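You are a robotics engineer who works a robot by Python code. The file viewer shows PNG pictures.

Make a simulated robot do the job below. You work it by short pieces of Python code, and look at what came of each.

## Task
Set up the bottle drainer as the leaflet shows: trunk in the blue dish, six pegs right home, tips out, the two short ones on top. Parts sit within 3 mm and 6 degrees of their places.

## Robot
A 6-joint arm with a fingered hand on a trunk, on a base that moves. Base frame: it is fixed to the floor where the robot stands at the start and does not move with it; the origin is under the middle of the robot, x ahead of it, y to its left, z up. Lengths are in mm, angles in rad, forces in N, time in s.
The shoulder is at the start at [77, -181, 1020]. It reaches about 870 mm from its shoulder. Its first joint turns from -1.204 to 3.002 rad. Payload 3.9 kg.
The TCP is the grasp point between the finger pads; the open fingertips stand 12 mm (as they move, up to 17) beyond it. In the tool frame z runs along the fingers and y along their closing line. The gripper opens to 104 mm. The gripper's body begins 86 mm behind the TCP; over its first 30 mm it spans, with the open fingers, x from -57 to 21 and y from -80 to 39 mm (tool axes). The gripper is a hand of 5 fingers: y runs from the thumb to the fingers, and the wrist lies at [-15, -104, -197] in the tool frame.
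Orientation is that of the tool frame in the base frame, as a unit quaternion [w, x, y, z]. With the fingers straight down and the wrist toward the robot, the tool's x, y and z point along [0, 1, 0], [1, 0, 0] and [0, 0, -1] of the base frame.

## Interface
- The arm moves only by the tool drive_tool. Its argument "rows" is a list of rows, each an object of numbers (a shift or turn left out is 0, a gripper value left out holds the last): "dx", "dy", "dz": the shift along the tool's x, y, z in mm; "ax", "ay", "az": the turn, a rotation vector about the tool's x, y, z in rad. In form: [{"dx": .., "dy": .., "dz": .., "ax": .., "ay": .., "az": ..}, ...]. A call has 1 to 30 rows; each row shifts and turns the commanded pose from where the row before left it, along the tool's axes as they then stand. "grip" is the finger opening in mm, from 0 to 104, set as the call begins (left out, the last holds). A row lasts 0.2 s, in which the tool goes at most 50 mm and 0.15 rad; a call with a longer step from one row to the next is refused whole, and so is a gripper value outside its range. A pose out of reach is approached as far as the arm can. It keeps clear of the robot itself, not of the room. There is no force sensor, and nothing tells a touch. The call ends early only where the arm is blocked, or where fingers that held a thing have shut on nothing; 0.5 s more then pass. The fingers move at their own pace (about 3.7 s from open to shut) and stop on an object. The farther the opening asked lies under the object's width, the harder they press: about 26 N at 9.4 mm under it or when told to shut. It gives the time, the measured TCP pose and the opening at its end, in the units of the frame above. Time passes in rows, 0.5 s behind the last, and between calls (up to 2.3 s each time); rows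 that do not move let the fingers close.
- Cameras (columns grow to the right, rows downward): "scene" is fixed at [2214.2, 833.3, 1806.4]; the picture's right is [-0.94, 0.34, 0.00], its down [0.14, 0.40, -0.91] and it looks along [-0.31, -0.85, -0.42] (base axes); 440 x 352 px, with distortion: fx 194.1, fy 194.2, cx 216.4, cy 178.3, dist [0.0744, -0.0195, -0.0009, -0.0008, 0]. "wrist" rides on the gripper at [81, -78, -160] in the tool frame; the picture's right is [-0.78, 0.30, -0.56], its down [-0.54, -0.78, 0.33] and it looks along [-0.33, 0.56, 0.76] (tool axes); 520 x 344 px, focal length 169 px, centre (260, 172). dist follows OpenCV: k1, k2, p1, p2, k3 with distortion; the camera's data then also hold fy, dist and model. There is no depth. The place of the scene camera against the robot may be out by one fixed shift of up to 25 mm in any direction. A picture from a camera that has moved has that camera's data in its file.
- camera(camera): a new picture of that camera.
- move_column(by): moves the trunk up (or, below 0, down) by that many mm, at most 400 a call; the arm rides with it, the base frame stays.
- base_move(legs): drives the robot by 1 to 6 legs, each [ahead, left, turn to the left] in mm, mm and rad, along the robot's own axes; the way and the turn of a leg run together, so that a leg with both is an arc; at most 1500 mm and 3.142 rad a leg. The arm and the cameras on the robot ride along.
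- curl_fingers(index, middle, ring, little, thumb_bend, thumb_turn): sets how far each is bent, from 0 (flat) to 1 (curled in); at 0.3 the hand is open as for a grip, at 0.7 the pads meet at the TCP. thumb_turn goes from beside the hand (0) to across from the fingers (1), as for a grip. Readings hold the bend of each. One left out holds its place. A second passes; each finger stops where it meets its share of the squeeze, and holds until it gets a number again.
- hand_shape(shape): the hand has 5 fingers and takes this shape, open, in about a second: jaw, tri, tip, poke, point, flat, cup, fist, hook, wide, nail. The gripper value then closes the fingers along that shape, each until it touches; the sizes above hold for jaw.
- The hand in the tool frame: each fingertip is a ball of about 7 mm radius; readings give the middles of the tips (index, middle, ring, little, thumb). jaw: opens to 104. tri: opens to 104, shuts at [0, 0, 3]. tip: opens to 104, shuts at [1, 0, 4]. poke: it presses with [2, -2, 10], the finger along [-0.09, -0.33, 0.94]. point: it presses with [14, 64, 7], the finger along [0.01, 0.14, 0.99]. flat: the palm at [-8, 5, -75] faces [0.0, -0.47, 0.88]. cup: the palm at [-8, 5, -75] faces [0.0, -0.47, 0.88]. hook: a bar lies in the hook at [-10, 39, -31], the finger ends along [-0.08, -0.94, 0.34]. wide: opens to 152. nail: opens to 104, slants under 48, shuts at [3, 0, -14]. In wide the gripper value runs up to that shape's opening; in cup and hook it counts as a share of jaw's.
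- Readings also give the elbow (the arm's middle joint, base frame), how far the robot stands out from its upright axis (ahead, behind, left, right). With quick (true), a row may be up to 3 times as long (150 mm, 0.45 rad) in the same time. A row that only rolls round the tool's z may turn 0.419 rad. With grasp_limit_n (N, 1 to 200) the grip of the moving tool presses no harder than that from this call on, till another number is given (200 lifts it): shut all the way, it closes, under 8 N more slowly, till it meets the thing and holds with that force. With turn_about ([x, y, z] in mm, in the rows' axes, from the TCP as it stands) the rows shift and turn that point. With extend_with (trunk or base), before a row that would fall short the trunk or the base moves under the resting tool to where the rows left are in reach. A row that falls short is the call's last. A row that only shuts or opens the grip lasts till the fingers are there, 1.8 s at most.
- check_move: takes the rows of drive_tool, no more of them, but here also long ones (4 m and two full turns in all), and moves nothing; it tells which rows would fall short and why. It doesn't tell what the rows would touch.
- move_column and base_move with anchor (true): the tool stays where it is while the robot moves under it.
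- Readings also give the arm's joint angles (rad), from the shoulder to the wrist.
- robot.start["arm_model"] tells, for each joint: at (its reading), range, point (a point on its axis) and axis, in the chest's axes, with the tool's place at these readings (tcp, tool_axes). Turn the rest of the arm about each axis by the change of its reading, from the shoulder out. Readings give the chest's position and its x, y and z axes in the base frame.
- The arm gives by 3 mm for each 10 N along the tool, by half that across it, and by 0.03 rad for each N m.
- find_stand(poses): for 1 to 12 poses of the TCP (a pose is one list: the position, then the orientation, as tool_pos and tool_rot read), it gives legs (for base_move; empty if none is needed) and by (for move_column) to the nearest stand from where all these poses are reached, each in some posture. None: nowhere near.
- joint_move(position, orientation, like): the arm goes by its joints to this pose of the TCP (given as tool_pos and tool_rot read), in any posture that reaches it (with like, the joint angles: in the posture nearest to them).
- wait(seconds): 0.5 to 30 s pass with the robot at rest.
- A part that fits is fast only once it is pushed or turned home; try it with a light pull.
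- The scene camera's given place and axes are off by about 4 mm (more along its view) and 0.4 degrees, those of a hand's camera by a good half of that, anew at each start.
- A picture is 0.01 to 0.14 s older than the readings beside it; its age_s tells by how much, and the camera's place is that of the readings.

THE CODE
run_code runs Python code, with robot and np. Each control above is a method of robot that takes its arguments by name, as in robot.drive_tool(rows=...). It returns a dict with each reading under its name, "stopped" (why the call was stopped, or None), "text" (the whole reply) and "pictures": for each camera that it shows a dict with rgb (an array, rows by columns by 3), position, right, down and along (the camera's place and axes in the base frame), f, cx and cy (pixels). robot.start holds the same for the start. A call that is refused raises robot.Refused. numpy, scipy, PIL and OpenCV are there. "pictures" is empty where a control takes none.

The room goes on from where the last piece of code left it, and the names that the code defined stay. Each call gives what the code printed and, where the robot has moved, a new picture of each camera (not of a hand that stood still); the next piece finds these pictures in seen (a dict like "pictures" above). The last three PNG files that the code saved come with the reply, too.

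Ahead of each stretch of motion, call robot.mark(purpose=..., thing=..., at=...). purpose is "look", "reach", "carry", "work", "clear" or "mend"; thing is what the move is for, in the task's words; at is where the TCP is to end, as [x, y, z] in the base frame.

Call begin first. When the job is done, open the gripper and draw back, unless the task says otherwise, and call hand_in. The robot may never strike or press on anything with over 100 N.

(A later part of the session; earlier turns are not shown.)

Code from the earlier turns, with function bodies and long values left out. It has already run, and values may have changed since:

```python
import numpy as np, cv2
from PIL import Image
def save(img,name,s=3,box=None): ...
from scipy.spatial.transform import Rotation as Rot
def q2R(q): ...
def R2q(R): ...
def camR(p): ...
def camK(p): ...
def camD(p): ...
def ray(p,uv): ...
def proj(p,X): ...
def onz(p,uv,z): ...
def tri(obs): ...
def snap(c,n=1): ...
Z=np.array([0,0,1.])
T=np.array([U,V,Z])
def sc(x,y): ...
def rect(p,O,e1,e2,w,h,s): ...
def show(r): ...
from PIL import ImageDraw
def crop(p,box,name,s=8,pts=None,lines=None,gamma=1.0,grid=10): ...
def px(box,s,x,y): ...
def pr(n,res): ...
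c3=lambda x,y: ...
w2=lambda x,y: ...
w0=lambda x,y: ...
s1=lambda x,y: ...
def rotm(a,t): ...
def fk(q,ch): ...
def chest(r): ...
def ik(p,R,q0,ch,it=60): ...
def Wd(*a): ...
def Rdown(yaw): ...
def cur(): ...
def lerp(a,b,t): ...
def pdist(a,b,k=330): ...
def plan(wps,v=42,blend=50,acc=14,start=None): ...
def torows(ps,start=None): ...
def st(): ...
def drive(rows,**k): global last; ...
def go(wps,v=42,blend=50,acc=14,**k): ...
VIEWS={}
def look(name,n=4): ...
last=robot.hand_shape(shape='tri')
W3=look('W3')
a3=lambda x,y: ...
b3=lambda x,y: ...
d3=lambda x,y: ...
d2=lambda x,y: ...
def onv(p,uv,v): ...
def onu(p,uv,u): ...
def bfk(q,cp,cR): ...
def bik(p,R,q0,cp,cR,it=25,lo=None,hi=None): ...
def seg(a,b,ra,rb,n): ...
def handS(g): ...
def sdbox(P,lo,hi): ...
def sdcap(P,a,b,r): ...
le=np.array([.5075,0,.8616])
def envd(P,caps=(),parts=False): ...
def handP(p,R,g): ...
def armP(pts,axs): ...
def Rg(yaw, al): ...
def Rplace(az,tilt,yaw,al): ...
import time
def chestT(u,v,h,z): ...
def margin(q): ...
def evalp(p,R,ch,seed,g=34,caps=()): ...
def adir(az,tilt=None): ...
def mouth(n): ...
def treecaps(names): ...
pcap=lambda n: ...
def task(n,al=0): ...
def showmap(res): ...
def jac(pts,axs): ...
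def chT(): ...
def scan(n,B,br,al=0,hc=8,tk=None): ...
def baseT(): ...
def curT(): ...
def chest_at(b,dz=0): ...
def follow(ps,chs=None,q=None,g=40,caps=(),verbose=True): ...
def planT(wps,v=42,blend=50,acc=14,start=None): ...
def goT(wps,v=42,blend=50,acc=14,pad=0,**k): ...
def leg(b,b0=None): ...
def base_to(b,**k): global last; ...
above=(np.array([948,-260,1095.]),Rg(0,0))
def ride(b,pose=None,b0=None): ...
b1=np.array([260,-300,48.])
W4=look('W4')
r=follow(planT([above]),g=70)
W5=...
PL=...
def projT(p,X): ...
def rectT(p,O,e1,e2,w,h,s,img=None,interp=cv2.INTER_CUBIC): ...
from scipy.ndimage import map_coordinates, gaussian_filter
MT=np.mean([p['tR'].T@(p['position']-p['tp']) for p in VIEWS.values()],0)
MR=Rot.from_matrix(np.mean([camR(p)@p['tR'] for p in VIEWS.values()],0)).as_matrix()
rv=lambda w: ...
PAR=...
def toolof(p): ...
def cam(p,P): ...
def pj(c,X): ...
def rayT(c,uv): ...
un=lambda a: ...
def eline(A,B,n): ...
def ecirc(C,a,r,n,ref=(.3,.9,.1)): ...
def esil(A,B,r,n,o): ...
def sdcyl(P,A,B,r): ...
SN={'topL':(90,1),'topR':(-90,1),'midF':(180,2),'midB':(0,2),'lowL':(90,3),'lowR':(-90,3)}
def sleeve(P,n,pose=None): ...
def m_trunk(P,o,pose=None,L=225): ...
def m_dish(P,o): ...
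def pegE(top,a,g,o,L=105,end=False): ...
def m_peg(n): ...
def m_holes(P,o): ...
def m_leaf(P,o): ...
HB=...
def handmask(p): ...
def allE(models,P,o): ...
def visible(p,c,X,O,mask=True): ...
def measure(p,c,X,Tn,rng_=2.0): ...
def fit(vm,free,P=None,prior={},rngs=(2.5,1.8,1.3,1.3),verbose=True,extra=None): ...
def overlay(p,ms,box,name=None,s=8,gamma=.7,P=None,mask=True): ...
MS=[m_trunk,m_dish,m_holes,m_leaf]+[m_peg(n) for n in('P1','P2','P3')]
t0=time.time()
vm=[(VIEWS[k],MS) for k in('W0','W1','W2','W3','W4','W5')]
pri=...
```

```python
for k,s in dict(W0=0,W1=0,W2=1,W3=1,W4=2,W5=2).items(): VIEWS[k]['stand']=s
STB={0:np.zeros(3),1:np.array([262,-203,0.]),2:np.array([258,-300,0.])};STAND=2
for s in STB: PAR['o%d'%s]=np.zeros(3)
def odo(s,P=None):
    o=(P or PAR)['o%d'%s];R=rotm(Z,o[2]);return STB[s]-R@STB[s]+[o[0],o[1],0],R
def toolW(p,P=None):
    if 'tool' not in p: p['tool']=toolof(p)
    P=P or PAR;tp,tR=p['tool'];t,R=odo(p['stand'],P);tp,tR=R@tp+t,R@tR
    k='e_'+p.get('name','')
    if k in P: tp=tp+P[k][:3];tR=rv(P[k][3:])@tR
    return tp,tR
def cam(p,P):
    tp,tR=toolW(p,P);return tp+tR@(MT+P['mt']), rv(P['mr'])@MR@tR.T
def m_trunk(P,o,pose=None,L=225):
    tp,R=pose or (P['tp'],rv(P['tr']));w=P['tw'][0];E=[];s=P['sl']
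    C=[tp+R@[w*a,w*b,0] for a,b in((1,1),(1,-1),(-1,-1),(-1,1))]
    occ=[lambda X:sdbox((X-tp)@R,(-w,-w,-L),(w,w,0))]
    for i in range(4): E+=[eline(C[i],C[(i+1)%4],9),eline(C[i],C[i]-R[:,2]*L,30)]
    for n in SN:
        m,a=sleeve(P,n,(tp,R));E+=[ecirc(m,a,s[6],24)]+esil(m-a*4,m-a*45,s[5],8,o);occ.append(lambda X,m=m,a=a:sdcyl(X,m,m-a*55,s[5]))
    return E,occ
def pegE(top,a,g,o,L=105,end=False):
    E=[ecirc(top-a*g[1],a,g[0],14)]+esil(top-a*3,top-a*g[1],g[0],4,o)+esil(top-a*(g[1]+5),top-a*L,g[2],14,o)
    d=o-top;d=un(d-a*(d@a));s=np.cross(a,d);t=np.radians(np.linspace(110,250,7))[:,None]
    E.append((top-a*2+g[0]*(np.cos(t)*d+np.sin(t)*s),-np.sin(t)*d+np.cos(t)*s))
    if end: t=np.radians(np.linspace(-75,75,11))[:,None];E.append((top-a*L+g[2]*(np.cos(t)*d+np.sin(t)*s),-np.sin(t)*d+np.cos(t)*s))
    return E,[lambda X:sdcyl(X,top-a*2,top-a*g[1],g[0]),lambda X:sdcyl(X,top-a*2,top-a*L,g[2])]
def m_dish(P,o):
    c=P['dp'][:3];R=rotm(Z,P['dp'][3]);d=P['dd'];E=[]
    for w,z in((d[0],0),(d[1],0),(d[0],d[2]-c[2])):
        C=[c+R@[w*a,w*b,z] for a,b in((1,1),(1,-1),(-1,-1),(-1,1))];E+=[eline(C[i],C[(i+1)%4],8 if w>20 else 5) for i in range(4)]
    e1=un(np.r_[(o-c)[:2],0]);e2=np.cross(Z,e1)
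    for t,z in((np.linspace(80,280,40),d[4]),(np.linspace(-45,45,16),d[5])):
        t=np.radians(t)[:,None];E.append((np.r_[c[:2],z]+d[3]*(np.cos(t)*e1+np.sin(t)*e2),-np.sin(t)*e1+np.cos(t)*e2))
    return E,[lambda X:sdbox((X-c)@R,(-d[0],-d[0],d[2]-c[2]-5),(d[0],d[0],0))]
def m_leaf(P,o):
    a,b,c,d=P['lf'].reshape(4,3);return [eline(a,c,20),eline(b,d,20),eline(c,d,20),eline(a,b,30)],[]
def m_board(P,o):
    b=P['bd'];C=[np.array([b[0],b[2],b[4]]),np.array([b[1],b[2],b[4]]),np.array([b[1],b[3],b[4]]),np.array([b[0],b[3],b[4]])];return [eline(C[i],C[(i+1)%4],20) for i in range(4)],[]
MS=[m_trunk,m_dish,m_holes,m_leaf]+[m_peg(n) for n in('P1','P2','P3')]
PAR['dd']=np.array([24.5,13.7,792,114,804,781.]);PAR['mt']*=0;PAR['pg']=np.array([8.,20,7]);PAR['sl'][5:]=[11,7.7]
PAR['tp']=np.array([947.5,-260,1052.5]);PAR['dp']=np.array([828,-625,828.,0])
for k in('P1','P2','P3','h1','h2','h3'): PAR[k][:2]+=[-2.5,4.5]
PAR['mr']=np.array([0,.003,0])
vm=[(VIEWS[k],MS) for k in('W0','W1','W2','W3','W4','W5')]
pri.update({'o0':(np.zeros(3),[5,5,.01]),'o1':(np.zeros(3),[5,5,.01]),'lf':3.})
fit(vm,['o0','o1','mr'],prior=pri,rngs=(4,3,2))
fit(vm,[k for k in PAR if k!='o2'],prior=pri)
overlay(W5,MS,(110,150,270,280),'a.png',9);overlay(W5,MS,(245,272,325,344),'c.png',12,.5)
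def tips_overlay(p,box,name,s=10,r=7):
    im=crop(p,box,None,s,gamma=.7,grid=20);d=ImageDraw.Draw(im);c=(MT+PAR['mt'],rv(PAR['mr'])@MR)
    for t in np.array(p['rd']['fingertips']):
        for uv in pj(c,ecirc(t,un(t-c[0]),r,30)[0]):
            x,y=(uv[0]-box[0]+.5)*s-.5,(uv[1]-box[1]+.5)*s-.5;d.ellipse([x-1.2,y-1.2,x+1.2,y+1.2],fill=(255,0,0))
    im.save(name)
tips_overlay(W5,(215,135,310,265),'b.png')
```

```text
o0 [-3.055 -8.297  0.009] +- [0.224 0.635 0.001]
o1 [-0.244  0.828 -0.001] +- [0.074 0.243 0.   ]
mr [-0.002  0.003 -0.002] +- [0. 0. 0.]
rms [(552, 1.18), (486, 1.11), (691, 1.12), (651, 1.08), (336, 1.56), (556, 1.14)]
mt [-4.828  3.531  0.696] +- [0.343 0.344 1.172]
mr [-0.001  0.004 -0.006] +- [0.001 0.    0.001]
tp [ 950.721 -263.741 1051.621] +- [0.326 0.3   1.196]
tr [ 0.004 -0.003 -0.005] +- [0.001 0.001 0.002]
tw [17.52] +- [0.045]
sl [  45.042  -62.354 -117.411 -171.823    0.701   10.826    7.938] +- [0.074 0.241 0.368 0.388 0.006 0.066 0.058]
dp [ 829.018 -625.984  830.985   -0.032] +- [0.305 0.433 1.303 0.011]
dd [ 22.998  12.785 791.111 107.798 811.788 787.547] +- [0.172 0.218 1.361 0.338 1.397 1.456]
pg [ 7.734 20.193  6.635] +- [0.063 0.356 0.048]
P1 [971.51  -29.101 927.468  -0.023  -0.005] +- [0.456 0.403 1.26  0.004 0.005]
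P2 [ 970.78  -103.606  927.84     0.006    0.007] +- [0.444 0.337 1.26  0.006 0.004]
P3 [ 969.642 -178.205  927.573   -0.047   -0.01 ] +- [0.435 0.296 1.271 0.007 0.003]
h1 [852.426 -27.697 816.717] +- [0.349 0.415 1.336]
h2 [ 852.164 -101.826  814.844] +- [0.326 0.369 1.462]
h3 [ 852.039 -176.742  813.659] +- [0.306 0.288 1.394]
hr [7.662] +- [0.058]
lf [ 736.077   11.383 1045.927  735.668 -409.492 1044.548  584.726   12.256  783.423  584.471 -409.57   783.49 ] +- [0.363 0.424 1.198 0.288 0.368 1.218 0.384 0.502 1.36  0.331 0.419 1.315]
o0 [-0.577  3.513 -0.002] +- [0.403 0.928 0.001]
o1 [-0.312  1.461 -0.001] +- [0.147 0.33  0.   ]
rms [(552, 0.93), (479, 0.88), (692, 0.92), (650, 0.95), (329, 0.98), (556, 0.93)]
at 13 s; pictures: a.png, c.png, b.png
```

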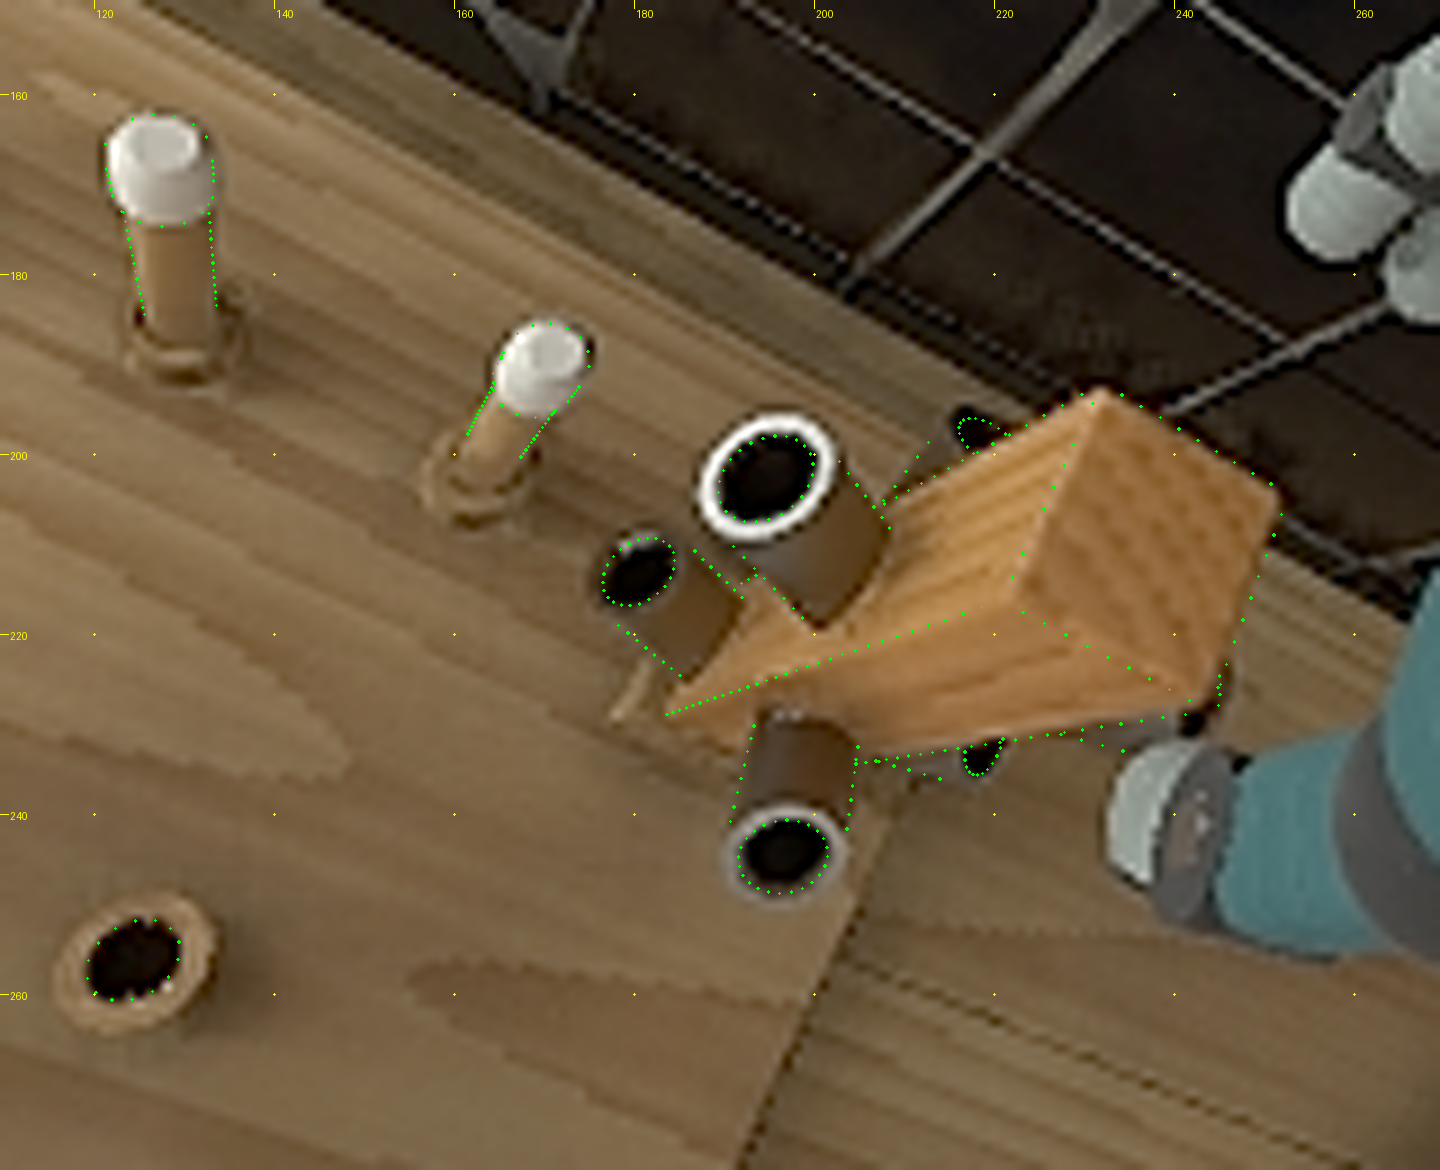

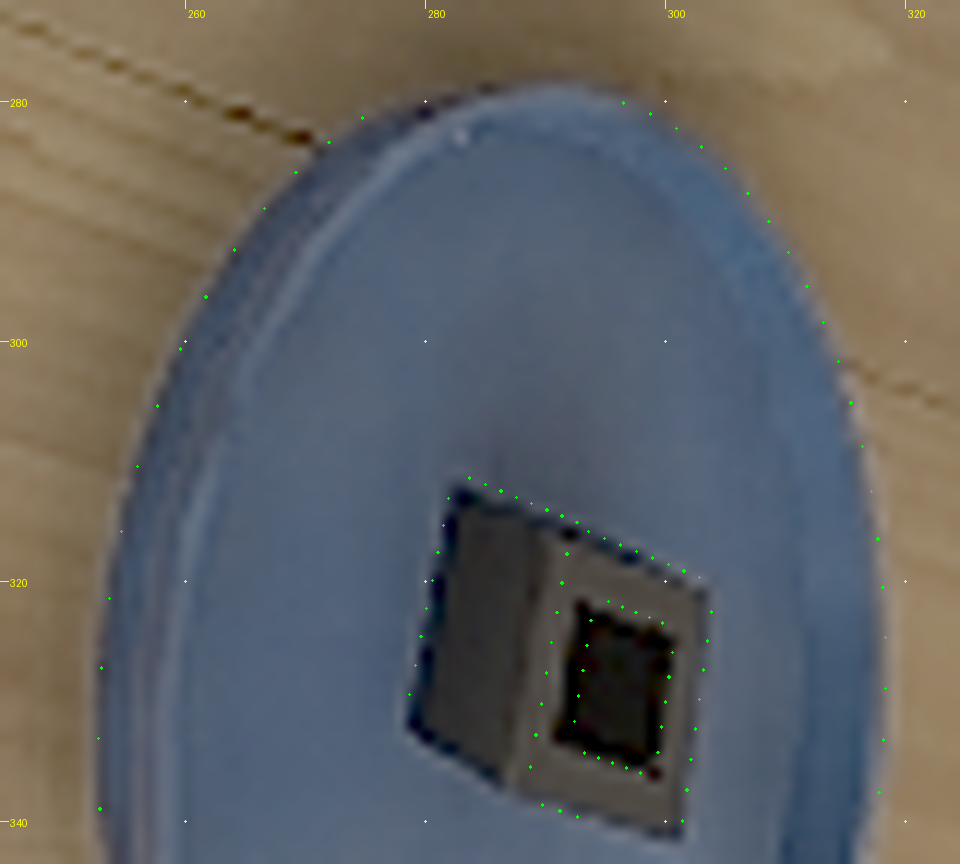

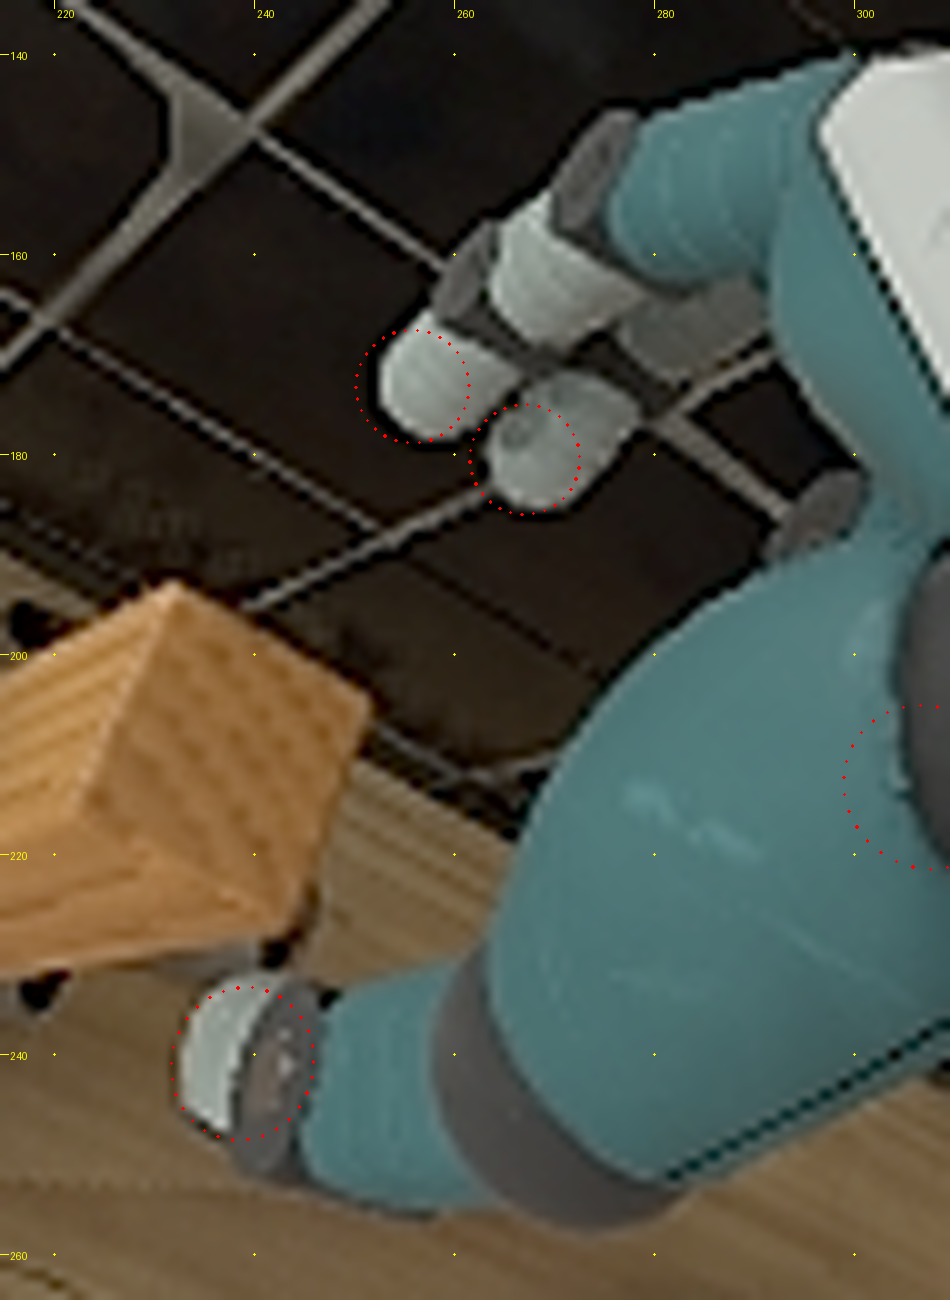

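```python
PAR['mt']=np.array([-3,2,.3])
fit(vm,[k for k in PAR if k not in('o2','mt')],prior=pri,verbose=False);print(PAR['tp'],PAR['tr'],PAR['dp'],PAR['dd'],PAR['mr'],PAR['o0'],PAR['o1'])
def look(name,n=4):
    p=snap('wrist',n);p['tp'],p['tR']=cur();p['rd']={k:v for k,v in last.items() if k!='pictures'};p['stand']=STAND;p['name']=name;VIEWS[name]=p;return p
def curT():
    p=robot.camera(camera='wrist')['pictures']['wrist'];p['stand']=STAND;return toolW(p)
def st():
    print('t',last['time'],'stop',last['stopped'],'uvz',curT()[0].round(1),'gap',last['finger_gap'],'q',last['joint angles'],'cz',last['chest position'][2])
def base_to(b,legs=None,**k):
    global last,STAND
    last=robot.base_move(legs=legs or [leg(b)],**k);STAND+=1;STB[STAND]=np.r_[baseT()[:2],0];PAR['o%d'%STAND]=np.zeros(3);pri['o%d'%STAND]=(np.zeros(3),[3,3,.005]);st();print('base',baseT().round(1))
def hold(n,**k): return drive([{'dx':0.}]*n,**k)
print(curT())
g=np.r_[PAR['tp'][:2],1026]
goT([(g,Rg(0,0))],v=25,acc=10,grip=56)
hold(1,grip=20);print(last['text'])
W6=look('W6');overlay(W6,MS,(150,140,330,290),'a.png',8)
```

```text
[ 949.671 -262.196 1053.388] [ 0.001 -0.006 -0.002] [ 829.804 -625.408  833.749   -0.031] [ 22.236  12.381 791.647 107.278 814.088 788.532] [-0.003  0.001 -0.003] [-1.937  2.109 -0.002] [-0.477  1.239 -0.001]
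(array([ 949.147, -261.811, 1094.494]), array([[-0.001,  1.   , -0.002],
       [ 1.   ,  0.001,  0.001],
       [ 0.001, -0.002, -1.   ]]))
t 15.6 stop None uvz [ 949.7 -262.9 1027.4] gap 55.8 q [-0.632, 2.133, 0.0, 1.908, 0.932, -0.799, 1.93] cz 1277.4
t 16.9 stop None uvz [ 949.7 -262.9 1027.1] gap 27.6 q [-0.632, 2.133, 0.0, 1.908, 0.93, -0.799, 1.932] cz 1277.4
time: 16.9
tool_pos: [823.0, -544.6, 1027.3]
tool_rot: [0.001, 0.809, 0.587, -0.001]
finger_gap: 27.6
shape: tri
bend: [0.58, 0.59, 0.99, 1.0, 0.58, 1.0]
fingertips: [[9.2, 22.1, 3.7], [-8.9, 22.5, 3.8], [-24.6, -7.4, -60.6], [-35.9, -7.3, -66.5], [-0.2, -23.2, 3.2]]
joint angles: [-0.632, 2.133, 0.0, 1.908, 0.93, -0.799, 1.932]
elbow: [510.3, -690.7, 1399.4]
joints allow a turn about the tool's z of: [0.698, -0.873]
trunk travel left (down, up): [-382.0, 76.0]
robot x, y, heading: [152.3, -364.8, 0.53]
stands out: [532.0, 303.0, 284.0, 552.0]
chest position: [135.5, -380.9, 1277.4]
chest axes: [[0.863, 0.505, -0.0172], [-0.505, 0.8631, 0.004], [0.0169, 0.0053, 0.9998]]
at 17 s; pictures: scene, wrist, a.png
```

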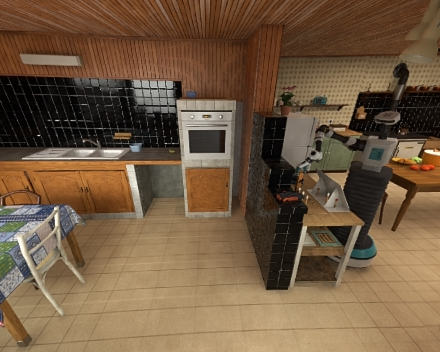

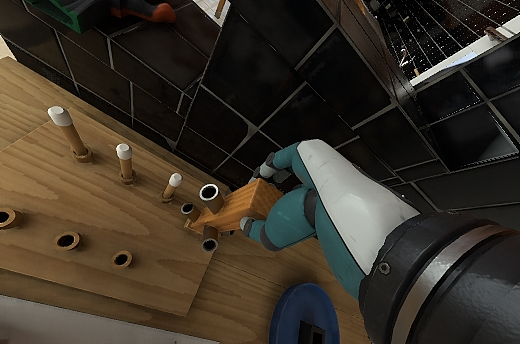

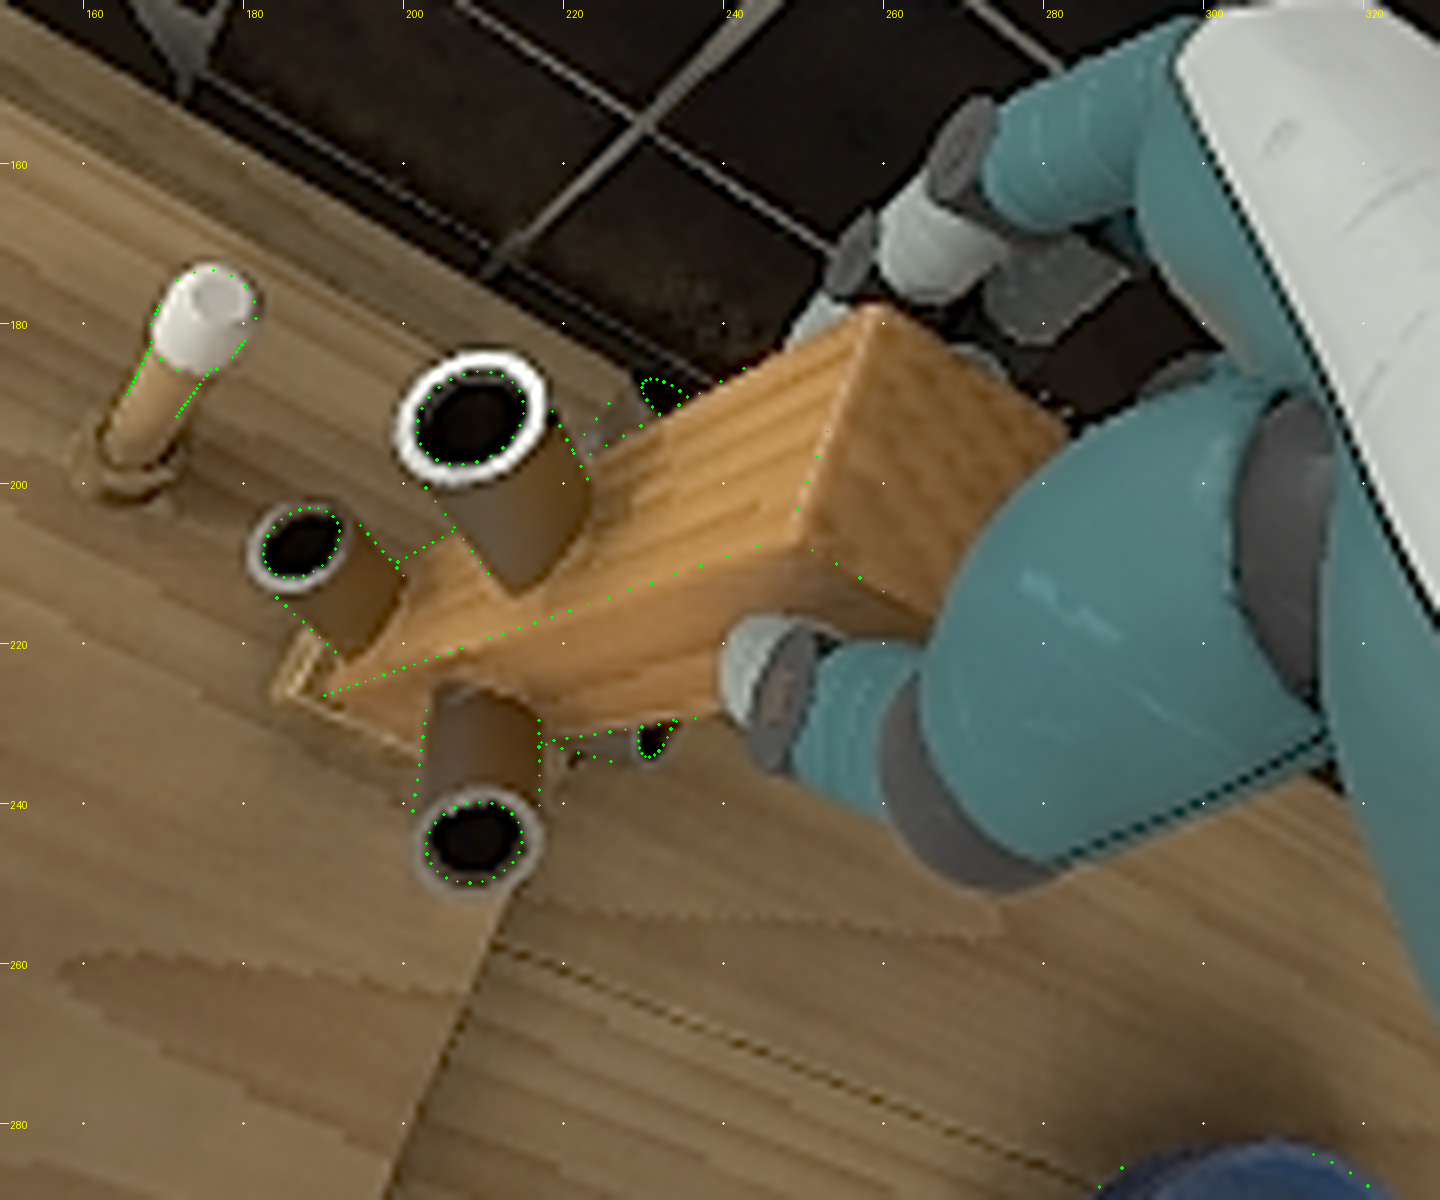

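```python
robot.mark(purpose='carry',thing='trunk',at=Wd(830,-625,1035).tolist())
up=(g+[0,0,78],Rg(0,0))
b2=np.array([258,-300,11.])
r=follow(planT([up]))
s=ride(b2,up);print(s[0])
r=follow(planT([(np.array([830,-625,1095.]),Rg(0,0)),(np.array([830,-625,1025.]),Rg(0,0))],start=s),chest_at(b2),r['q'])
goT([up],v=22,acc=7)
W7=look('W7');crop(W7,(150,140,330,290),'a.png',8,gamma=.7,grid=20);print(last['fingertips'])
S2=snap('scene',6);crop(S2,(280,150,330,200),'b.png',20)
```

```text
{'err': 0.0, 'marg': 0.409, 'sig': 0.321, 'arm': 116.521, 'hand': 59.567, 'dq': 0.078} q [-0.43  2.16  0.    1.93  1.15 -0.88  1.72]
[ 830.926 -690.092 1104.   ]
{'err': 0.0, 'marg': 0.417, 'sig': 0.217, 'arm': 186.078, 'hand': 171.211, 'dq': 0.122} q [-0.61  2.06  0.    1.93  0.83 -0.45  1.43]
t 19.4 stop None uvz [ 948.2 -262.4 1103.5] gap 27.5 q [-0.412, 2.149, 0.0, 1.948, 1.143, -0.906, 1.728] cz 1278.8
[[9.2, 22.1, 3.7], [-8.9, 22.5, 3.8], [-24.8, -3.5, -65.6], [-36.9, -6.3, -70.8], [-0.2, -23.2, 3.2]]
at 19 s; pictures: scene, wrist, a.png, b.png
```

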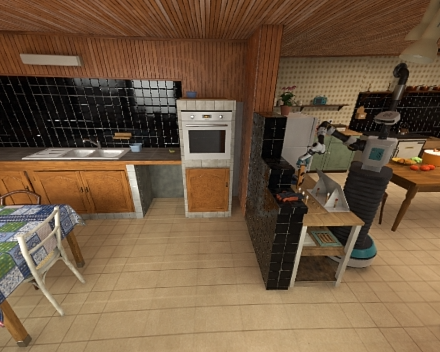

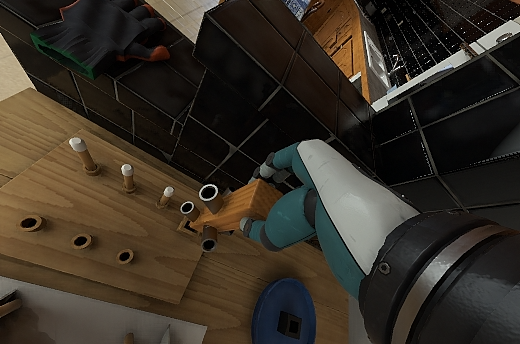

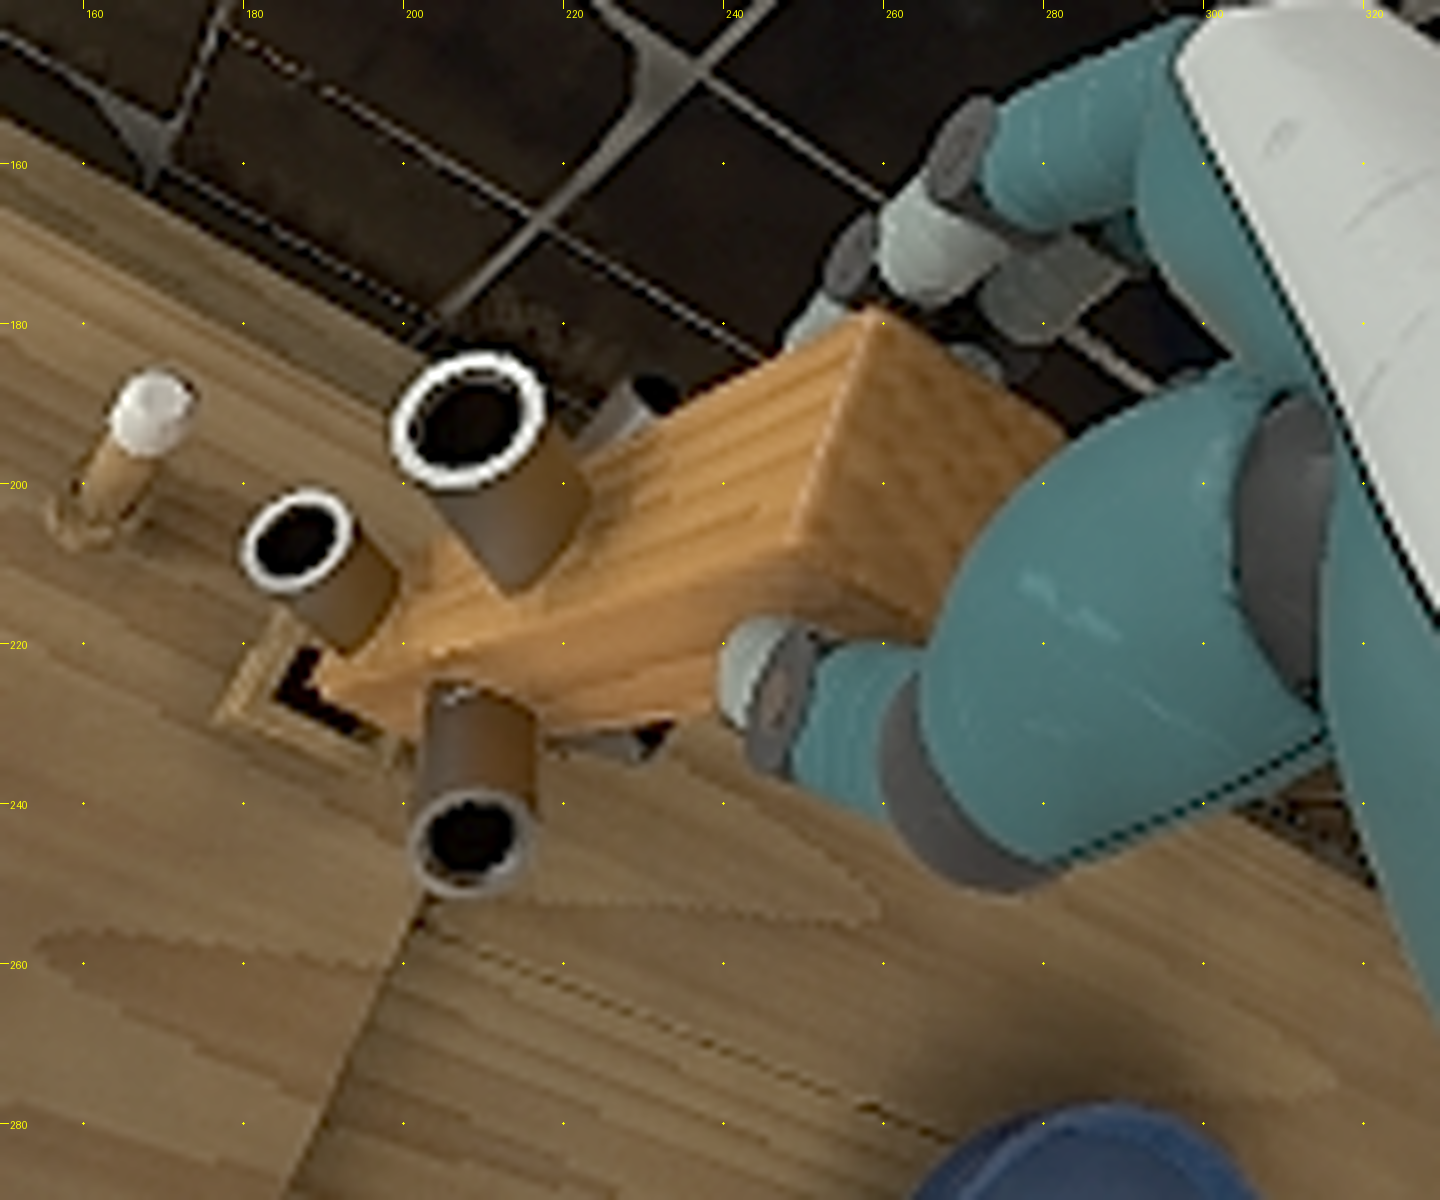

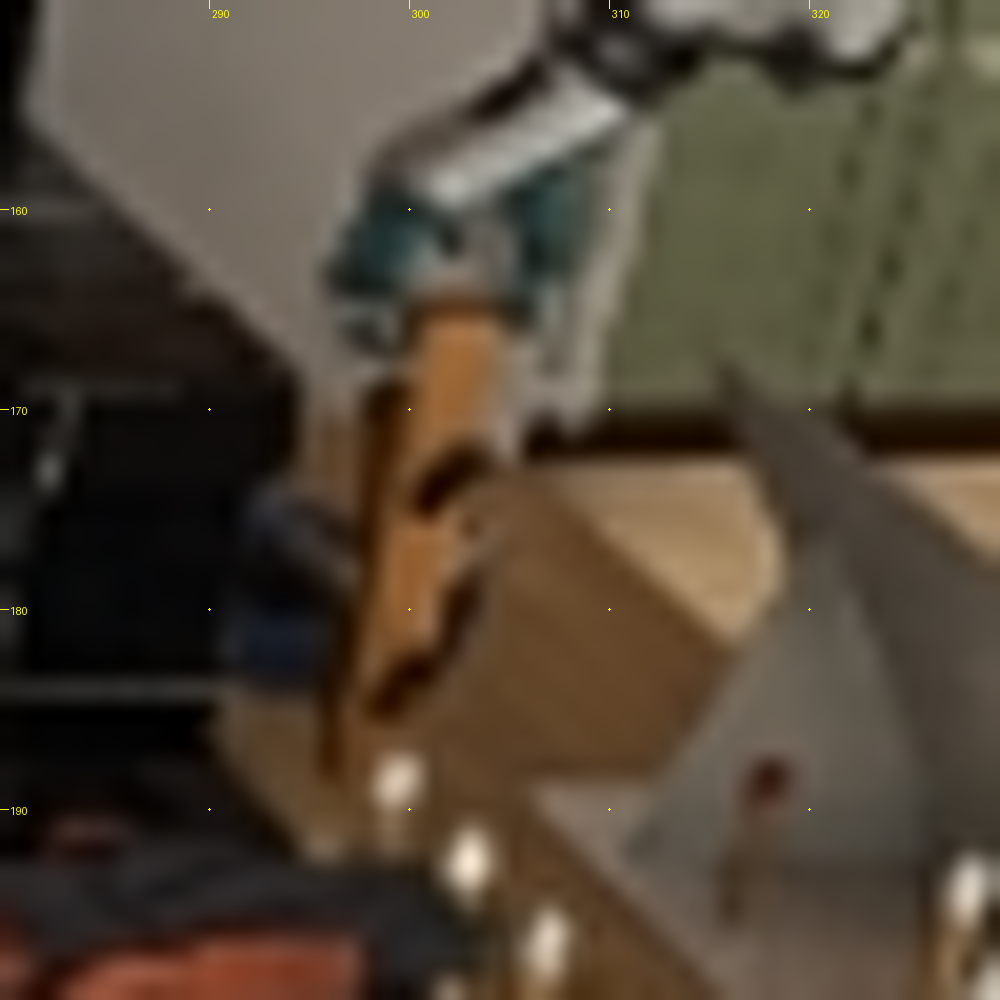

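```python
b2=np.r_[baseT()[:2],11.]
base_to(b2)
W8=look('W8')
tg=(np.array([830,-625,1092.]),Rg(-1,0))
r=follow(planT([tg]))
goT([tg],v=36,acc=10)
W9=look('W9')
overlay(W8,[m_dish],(100,140,280,310),'a.png',7,.6);overlay(W9,[m_dish],(130,160,280,300),'b.png',8,.6)
```

```text
t 21.7 stop None uvz [ 826.1 -688.  1103.8] gap 27.5 q [-0.412, 2.149, 0.0, 1.948, 1.143, -0.906, 1.728] cz 1279.0
base [ 259.1 -298.7   11. ]
{'err': 0.0, 'marg': 0.425, 'sig': 0.278, 'arm': 188.558, 'hand': 196.035, 'dq': 0.103} q [-0.41  2.09  0.    1.98  1.14 -0.56  1.19]
t 24.2 stop None uvz [ 832.3 -628.5 1092.2] gap 27.5 q [-0.394, 2.084, 0.0, 1.983, 1.14, -0.569, 1.182] cz 1278.4
at 24 s; pictures: scene, wrist, a.png, b.png
```

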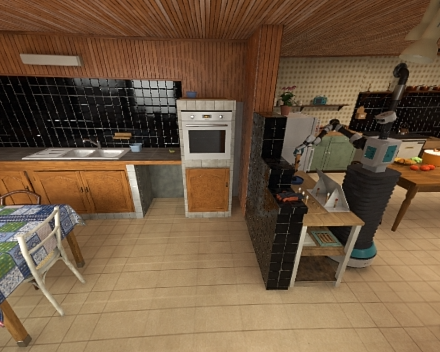

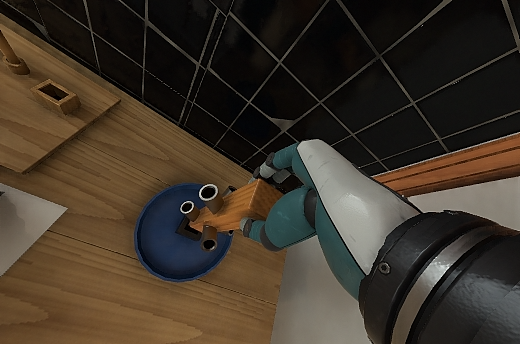

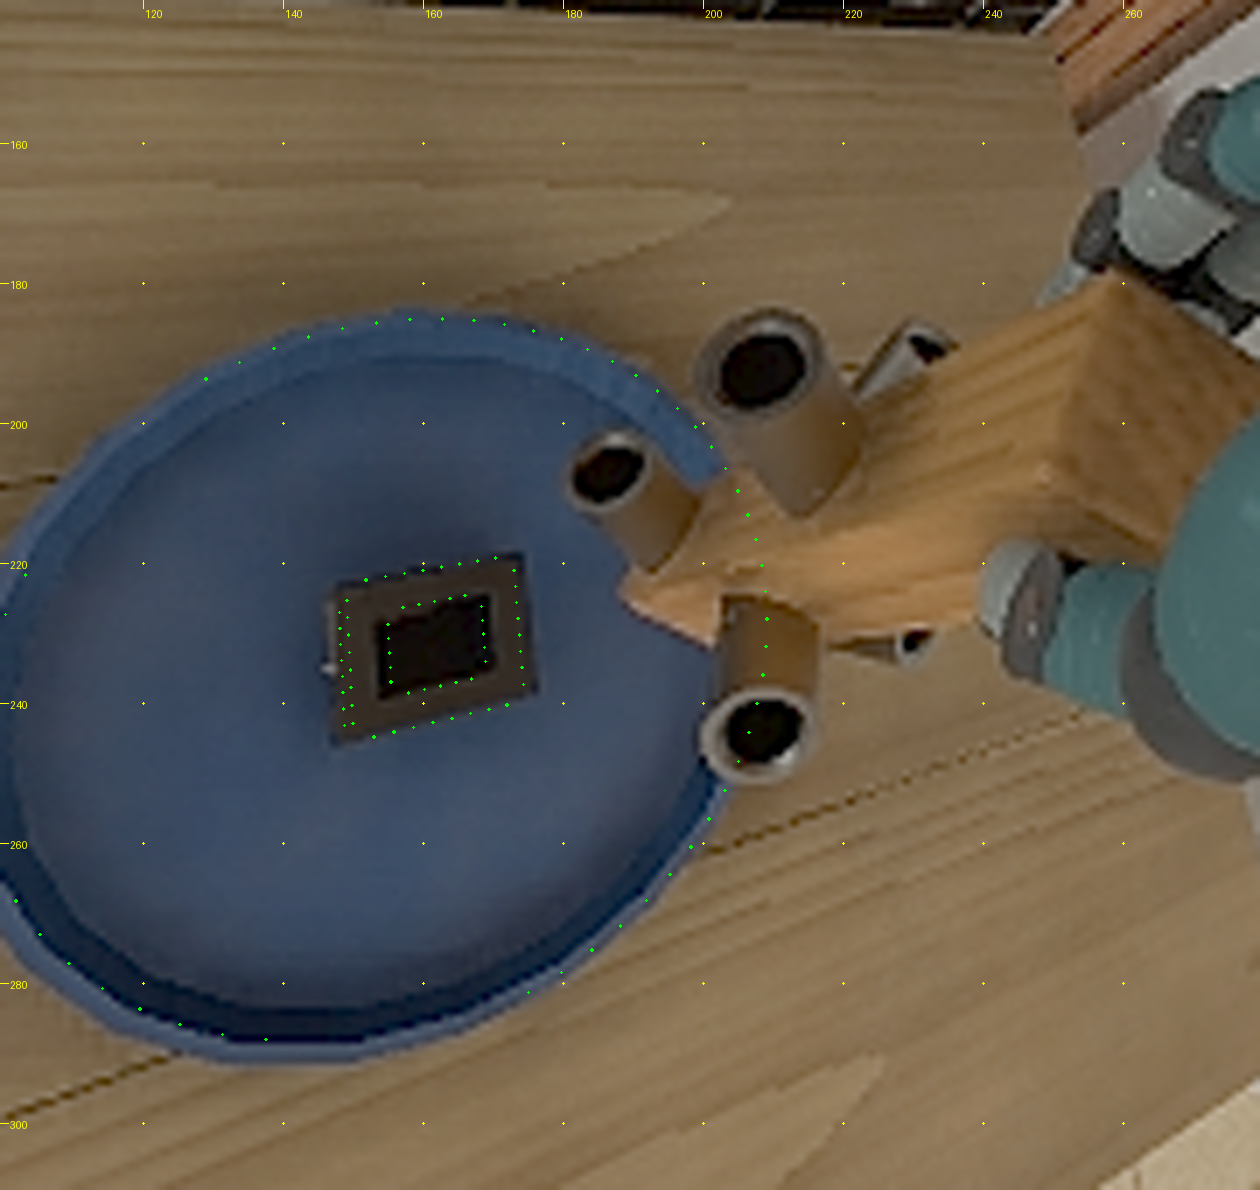

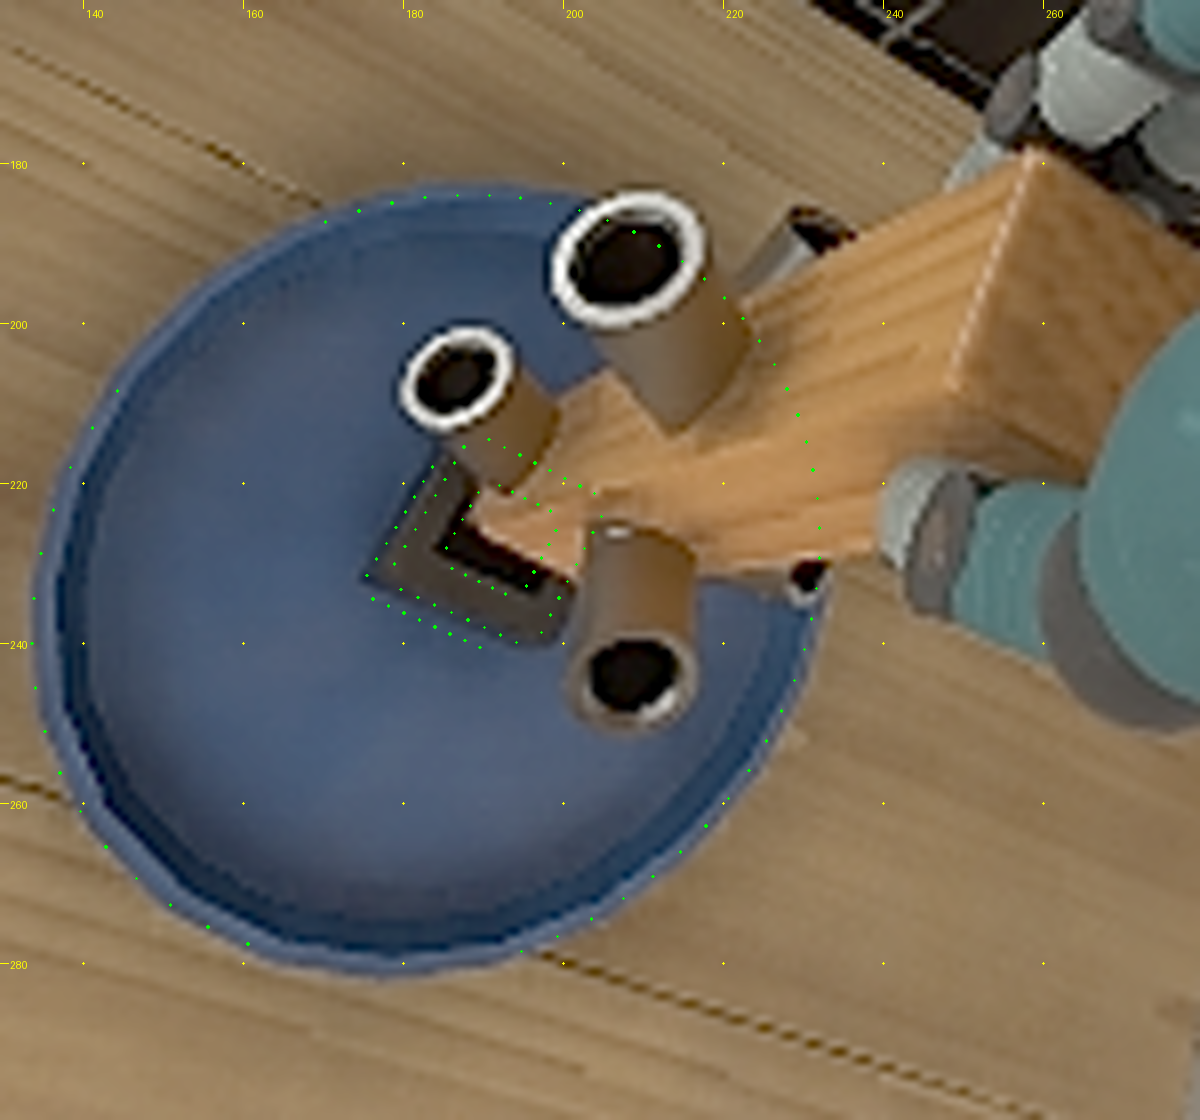

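```python
def m_trunk(P,o,pose=None):
    tp,R=pose or (P['tp'],rv(P['tr']));w,w2,L=P['tw'];E=[];s=P['sl']
    C=[tp+R@[w*a,w2*b,0] for a,b in((1,1),(1,-1),(-1,-1),(-1,1))]
    occ=[lambda X:sdbox((X-tp)@R,(-w,-w2,-L),(w,w2,0))]
    for i in range(4): E+=[eline(C[i],C[(i+1)%4],9),eline(C[i],C[i]-R[:,2]*L,30),eline(C[i]-R[:,2]*L,C[(i+1)%4]-R[:,2]*L,7)]
    for n in SN:
        m,a=sleeve(P,n,(tp,R));E+=[ecirc(m-a*s[7],a,s[6],24)]+esil(m-a*4,m-a*45,s[5],8,o);occ.append(lambda X,m=m,a=a:sdcyl(X,m-a*max(s[7],0),m-a*55,s[5]))
        d=o-m;d=un(d-a*(d@a));sx=np.cross(a,d);t=np.radians(np.linspace(90,270,12))[:,None];E.append((m+s[5]*(np.cos(t)*d+np.sin(t)*sx),-np.sin(t)*d+np.cos(t)*sx))
    return E,occ
def m_dish(P,o):
    c=P['dp'][:3];R=rotm(Z,P['dp'][3]);d=P['dd'];E=[]
    for w,z,n in((d[0],0,10),(d[1],0,7),(d[0],d[2]-c[2],8)):
        C=[c+R@[w*a,(w+d[6])*b,z] for a,b in((1,1),(1,-1),(-1,-1),(-1,1))];E+=[eline(C[i],C[(i+1)%4],n) for i in range(4)]
    e1=un(np.r_[(o-c)[:2],0]);e2=np.cross(Z,e1)
    far=np.linalg.norm((o-c)[:2])>150
    for t,z in((np.linspace(80,280,40),d[4]),(np.linspace(-45,45,16),d[5] if far else d[4])):
        t=np.radians(t)[:,None];E.append((np.r_[c[:2],z]+d[3]*(np.cos(t)*e1+np.sin(t)*e2),-np.sin(t)*e1+np.cos(t)*e2))
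    return E,[lambda X:sdbox((X-c)@R,(-d[0],-d[0]-d[6],d[2]-c[2]-5),(d[0],d[0]+d[6],0))]
Rt0=Rg(0,0).T
def heldT(p,P,k='ht'):
    tp,tR=toolW(p,P);return tp+tR@P[k][:3],tR@rv(P[k][3:])@Rt0
def m_held(p,k='ht'): return lambda P,o:m_trunk(P,o,heldT(p,P,k))
PAR['tw']=np.array([17.,17.5,230]);PAR['sl']=np.r_[PAR['sl'][:7],1.0];PAR['dd']=np.array([22.5,12.3,792,110,812,786,3.5]);PAR['dp']=np.array([829.5,-626,832,-.01])
PAR['ht']=np.array([.5,0,-26,0,0,0.])
MS=[m_trunk,m_dish,m_holes,m_leaf]+[m_peg(n) for n in('P1','P2','P3')]
for k,p in VIEWS.items(): p['name']=k;PAR['e_'+k]=np.zeros(6);pri['e_'+k]=(np.zeros(6),[.6]*3+[.0008]*3)
pri['ht']=[5,5,5,.05,.05,.05];pri['sl']=[3,5,5,5,.1,2,2,1];pri['mt']=(np.array([-2.,1.5,0]),1.);pri['mr']=(np.zeros(3),.003)
for s in STB: pri['o%d'%s]=(np.zeros(3),[1,1,.002])
vm=[(VIEWS[k],MS) for k in('W2','W3','W4','W5')]+[(W6,MS[1:]+[m_held(W6,'ht6')])]+[(p,MS[1:]+[m_held(p)]) for p in(W7,W8,W9)]
PAR['ht6']=PAR['ht'].copy();pri['ht6']=pri['ht']
t0=time.time()
fit(vm,[k for k in PAR if k not in('o2','o0','e_W0','e_W1')],prior=pri);print(time.time()-t0)
overlay(W8,vm[-2][1],(100,160,280,310),'a.png',8,.6);overlay(W9,vm[-1][1],(130,160,280,300),'b.png',9,.6)
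```

```text
mt [-5.218  5.796  0.762] +- [0.69  0.678 0.836]
mr [0.007 0.018 0.003] +- [0.001 0.001 0.001]
tp [ 949.832 -262.631 1050.224] +- [0.718 0.727 0.922]
tr [0.005 0.014 0.004] +- [0.001 0.002 0.002]
tw [ 17.219  17.118 227.236] +- [0.061 0.054 1.005]
sl [  45.157  -61.233 -117.267 -171.973    0.695   10.962    8.263    0.133] +- [0.112 0.234 0.341 0.487 0.003 0.038 0.035 0.105]
dp [ 827.46  -623.517  830.706   -0.001] +- [0.889 0.85  1.194 0.005]
dd [ 22.296  11.761 797.709 109.276 811.171 792.211   3.68 ] +- [0.093 0.092 1.246 0.297 1.374 1.159 0.106]
pg [ 8.135 18.38   6.24 ] +- [0.044 0.294 0.036]
P1 [967.707 -26.91  923.601   0.029   0.04 ] +- [0.889 0.931 1.144 0.005 0.008]
P2 [ 967.726 -102.064  922.456   -0.005    0.003] +- [0.849 0.837 1.183 0.006 0.005]
P3 [ 966.829 -177.184  923.642   -0.025   -0.014] +- [0.815 0.766 1.183 0.006 0.002]
h1 [845.748 -26.991 815.721] +- [0.823 0.886 1.278]
h2 [ 846.09  -101.698  815.7  ] +- [0.765 0.792 1.277]
h3 [ 846.54  -176.498  814.087] +- [0.726 0.727 1.26 ]
hr [7.791] +- [0.041]
lf [ 733.31    14.586 1042.48   738.717 -411.57  1044.708  576.728   14.008  780.794  582.367 -409.965  792.36 ] +- [0.809 0.982 1.447 0.683 0.795 1.253 0.921 1.066 1.751 0.822 0.841 1.678]
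o1 [ 3.265 -1.688  0.003] +- [0.577 0.644 0.001]
o3 [ 0.171 -0.331  0.   ] +- [0.707 0.738 0.001]
ht [ -0.265   0.566 -24.231   0.007   0.016  -0.01 ] +- [0.693 0.677 0.915 0.002 0.001 0.002]
e_W2 [ 2.832 -0.291  0.668  0.003 -0.001 -0.001] +- [0.482 0.476 0.434 0.001 0.001 0.001]
e_W3 [-1.656 -0.317  0.491 -0.     0.    -0.002] +- [0.438 0.437 0.288 0.001 0.001 0.001]
e_W4 [ 1.266  1.263  1.991  0.003  0.001 -0.001] +- [0.427 0.434 0.374 0.001 0.001 0.001]
e_W5 [-0.269 -0.014 -0.011 -0.003 -0.001  0.003] +- [0.324 0.317 0.3   0.    0.001 0.   ]
e_W6 [-1.552  0.065 -0.767 -0.001 -0.     0.001] +- [0.334 0.324 0.338 0.001 0.001 0.   ]
e_W7 [-0.179 -0.521 -0.375 -0.001 -0.     0.001] +- [0.333 0.329 0.314 0.001 0.001 0.   ]
e_W8 [ 0.197 -1.414 -1.798 -0.001 -0.    -0.   ] +- [0.48  0.48  0.495 0.001 0.001 0.001]
e_W9 [-0.136  1.295 -0.483  0.001 -0.    -0.   ] +- [0.463 0.468 0.491 0.001 0.001 0.001]
ht6 [  0.085   0.656 -26.254   0.011   0.008  -0.008] +- [0.699 0.689 0.937 0.002 0.001 0.002]
rms [(781, 0.89), (734, 0.95), (351, 0.93), (630, 0.83), (533, 0.76), (579, 0.79), (396, 0.81), (382, 0.8)]
11.98500680923462
at 24 s; pictures: a.png, b.png
```

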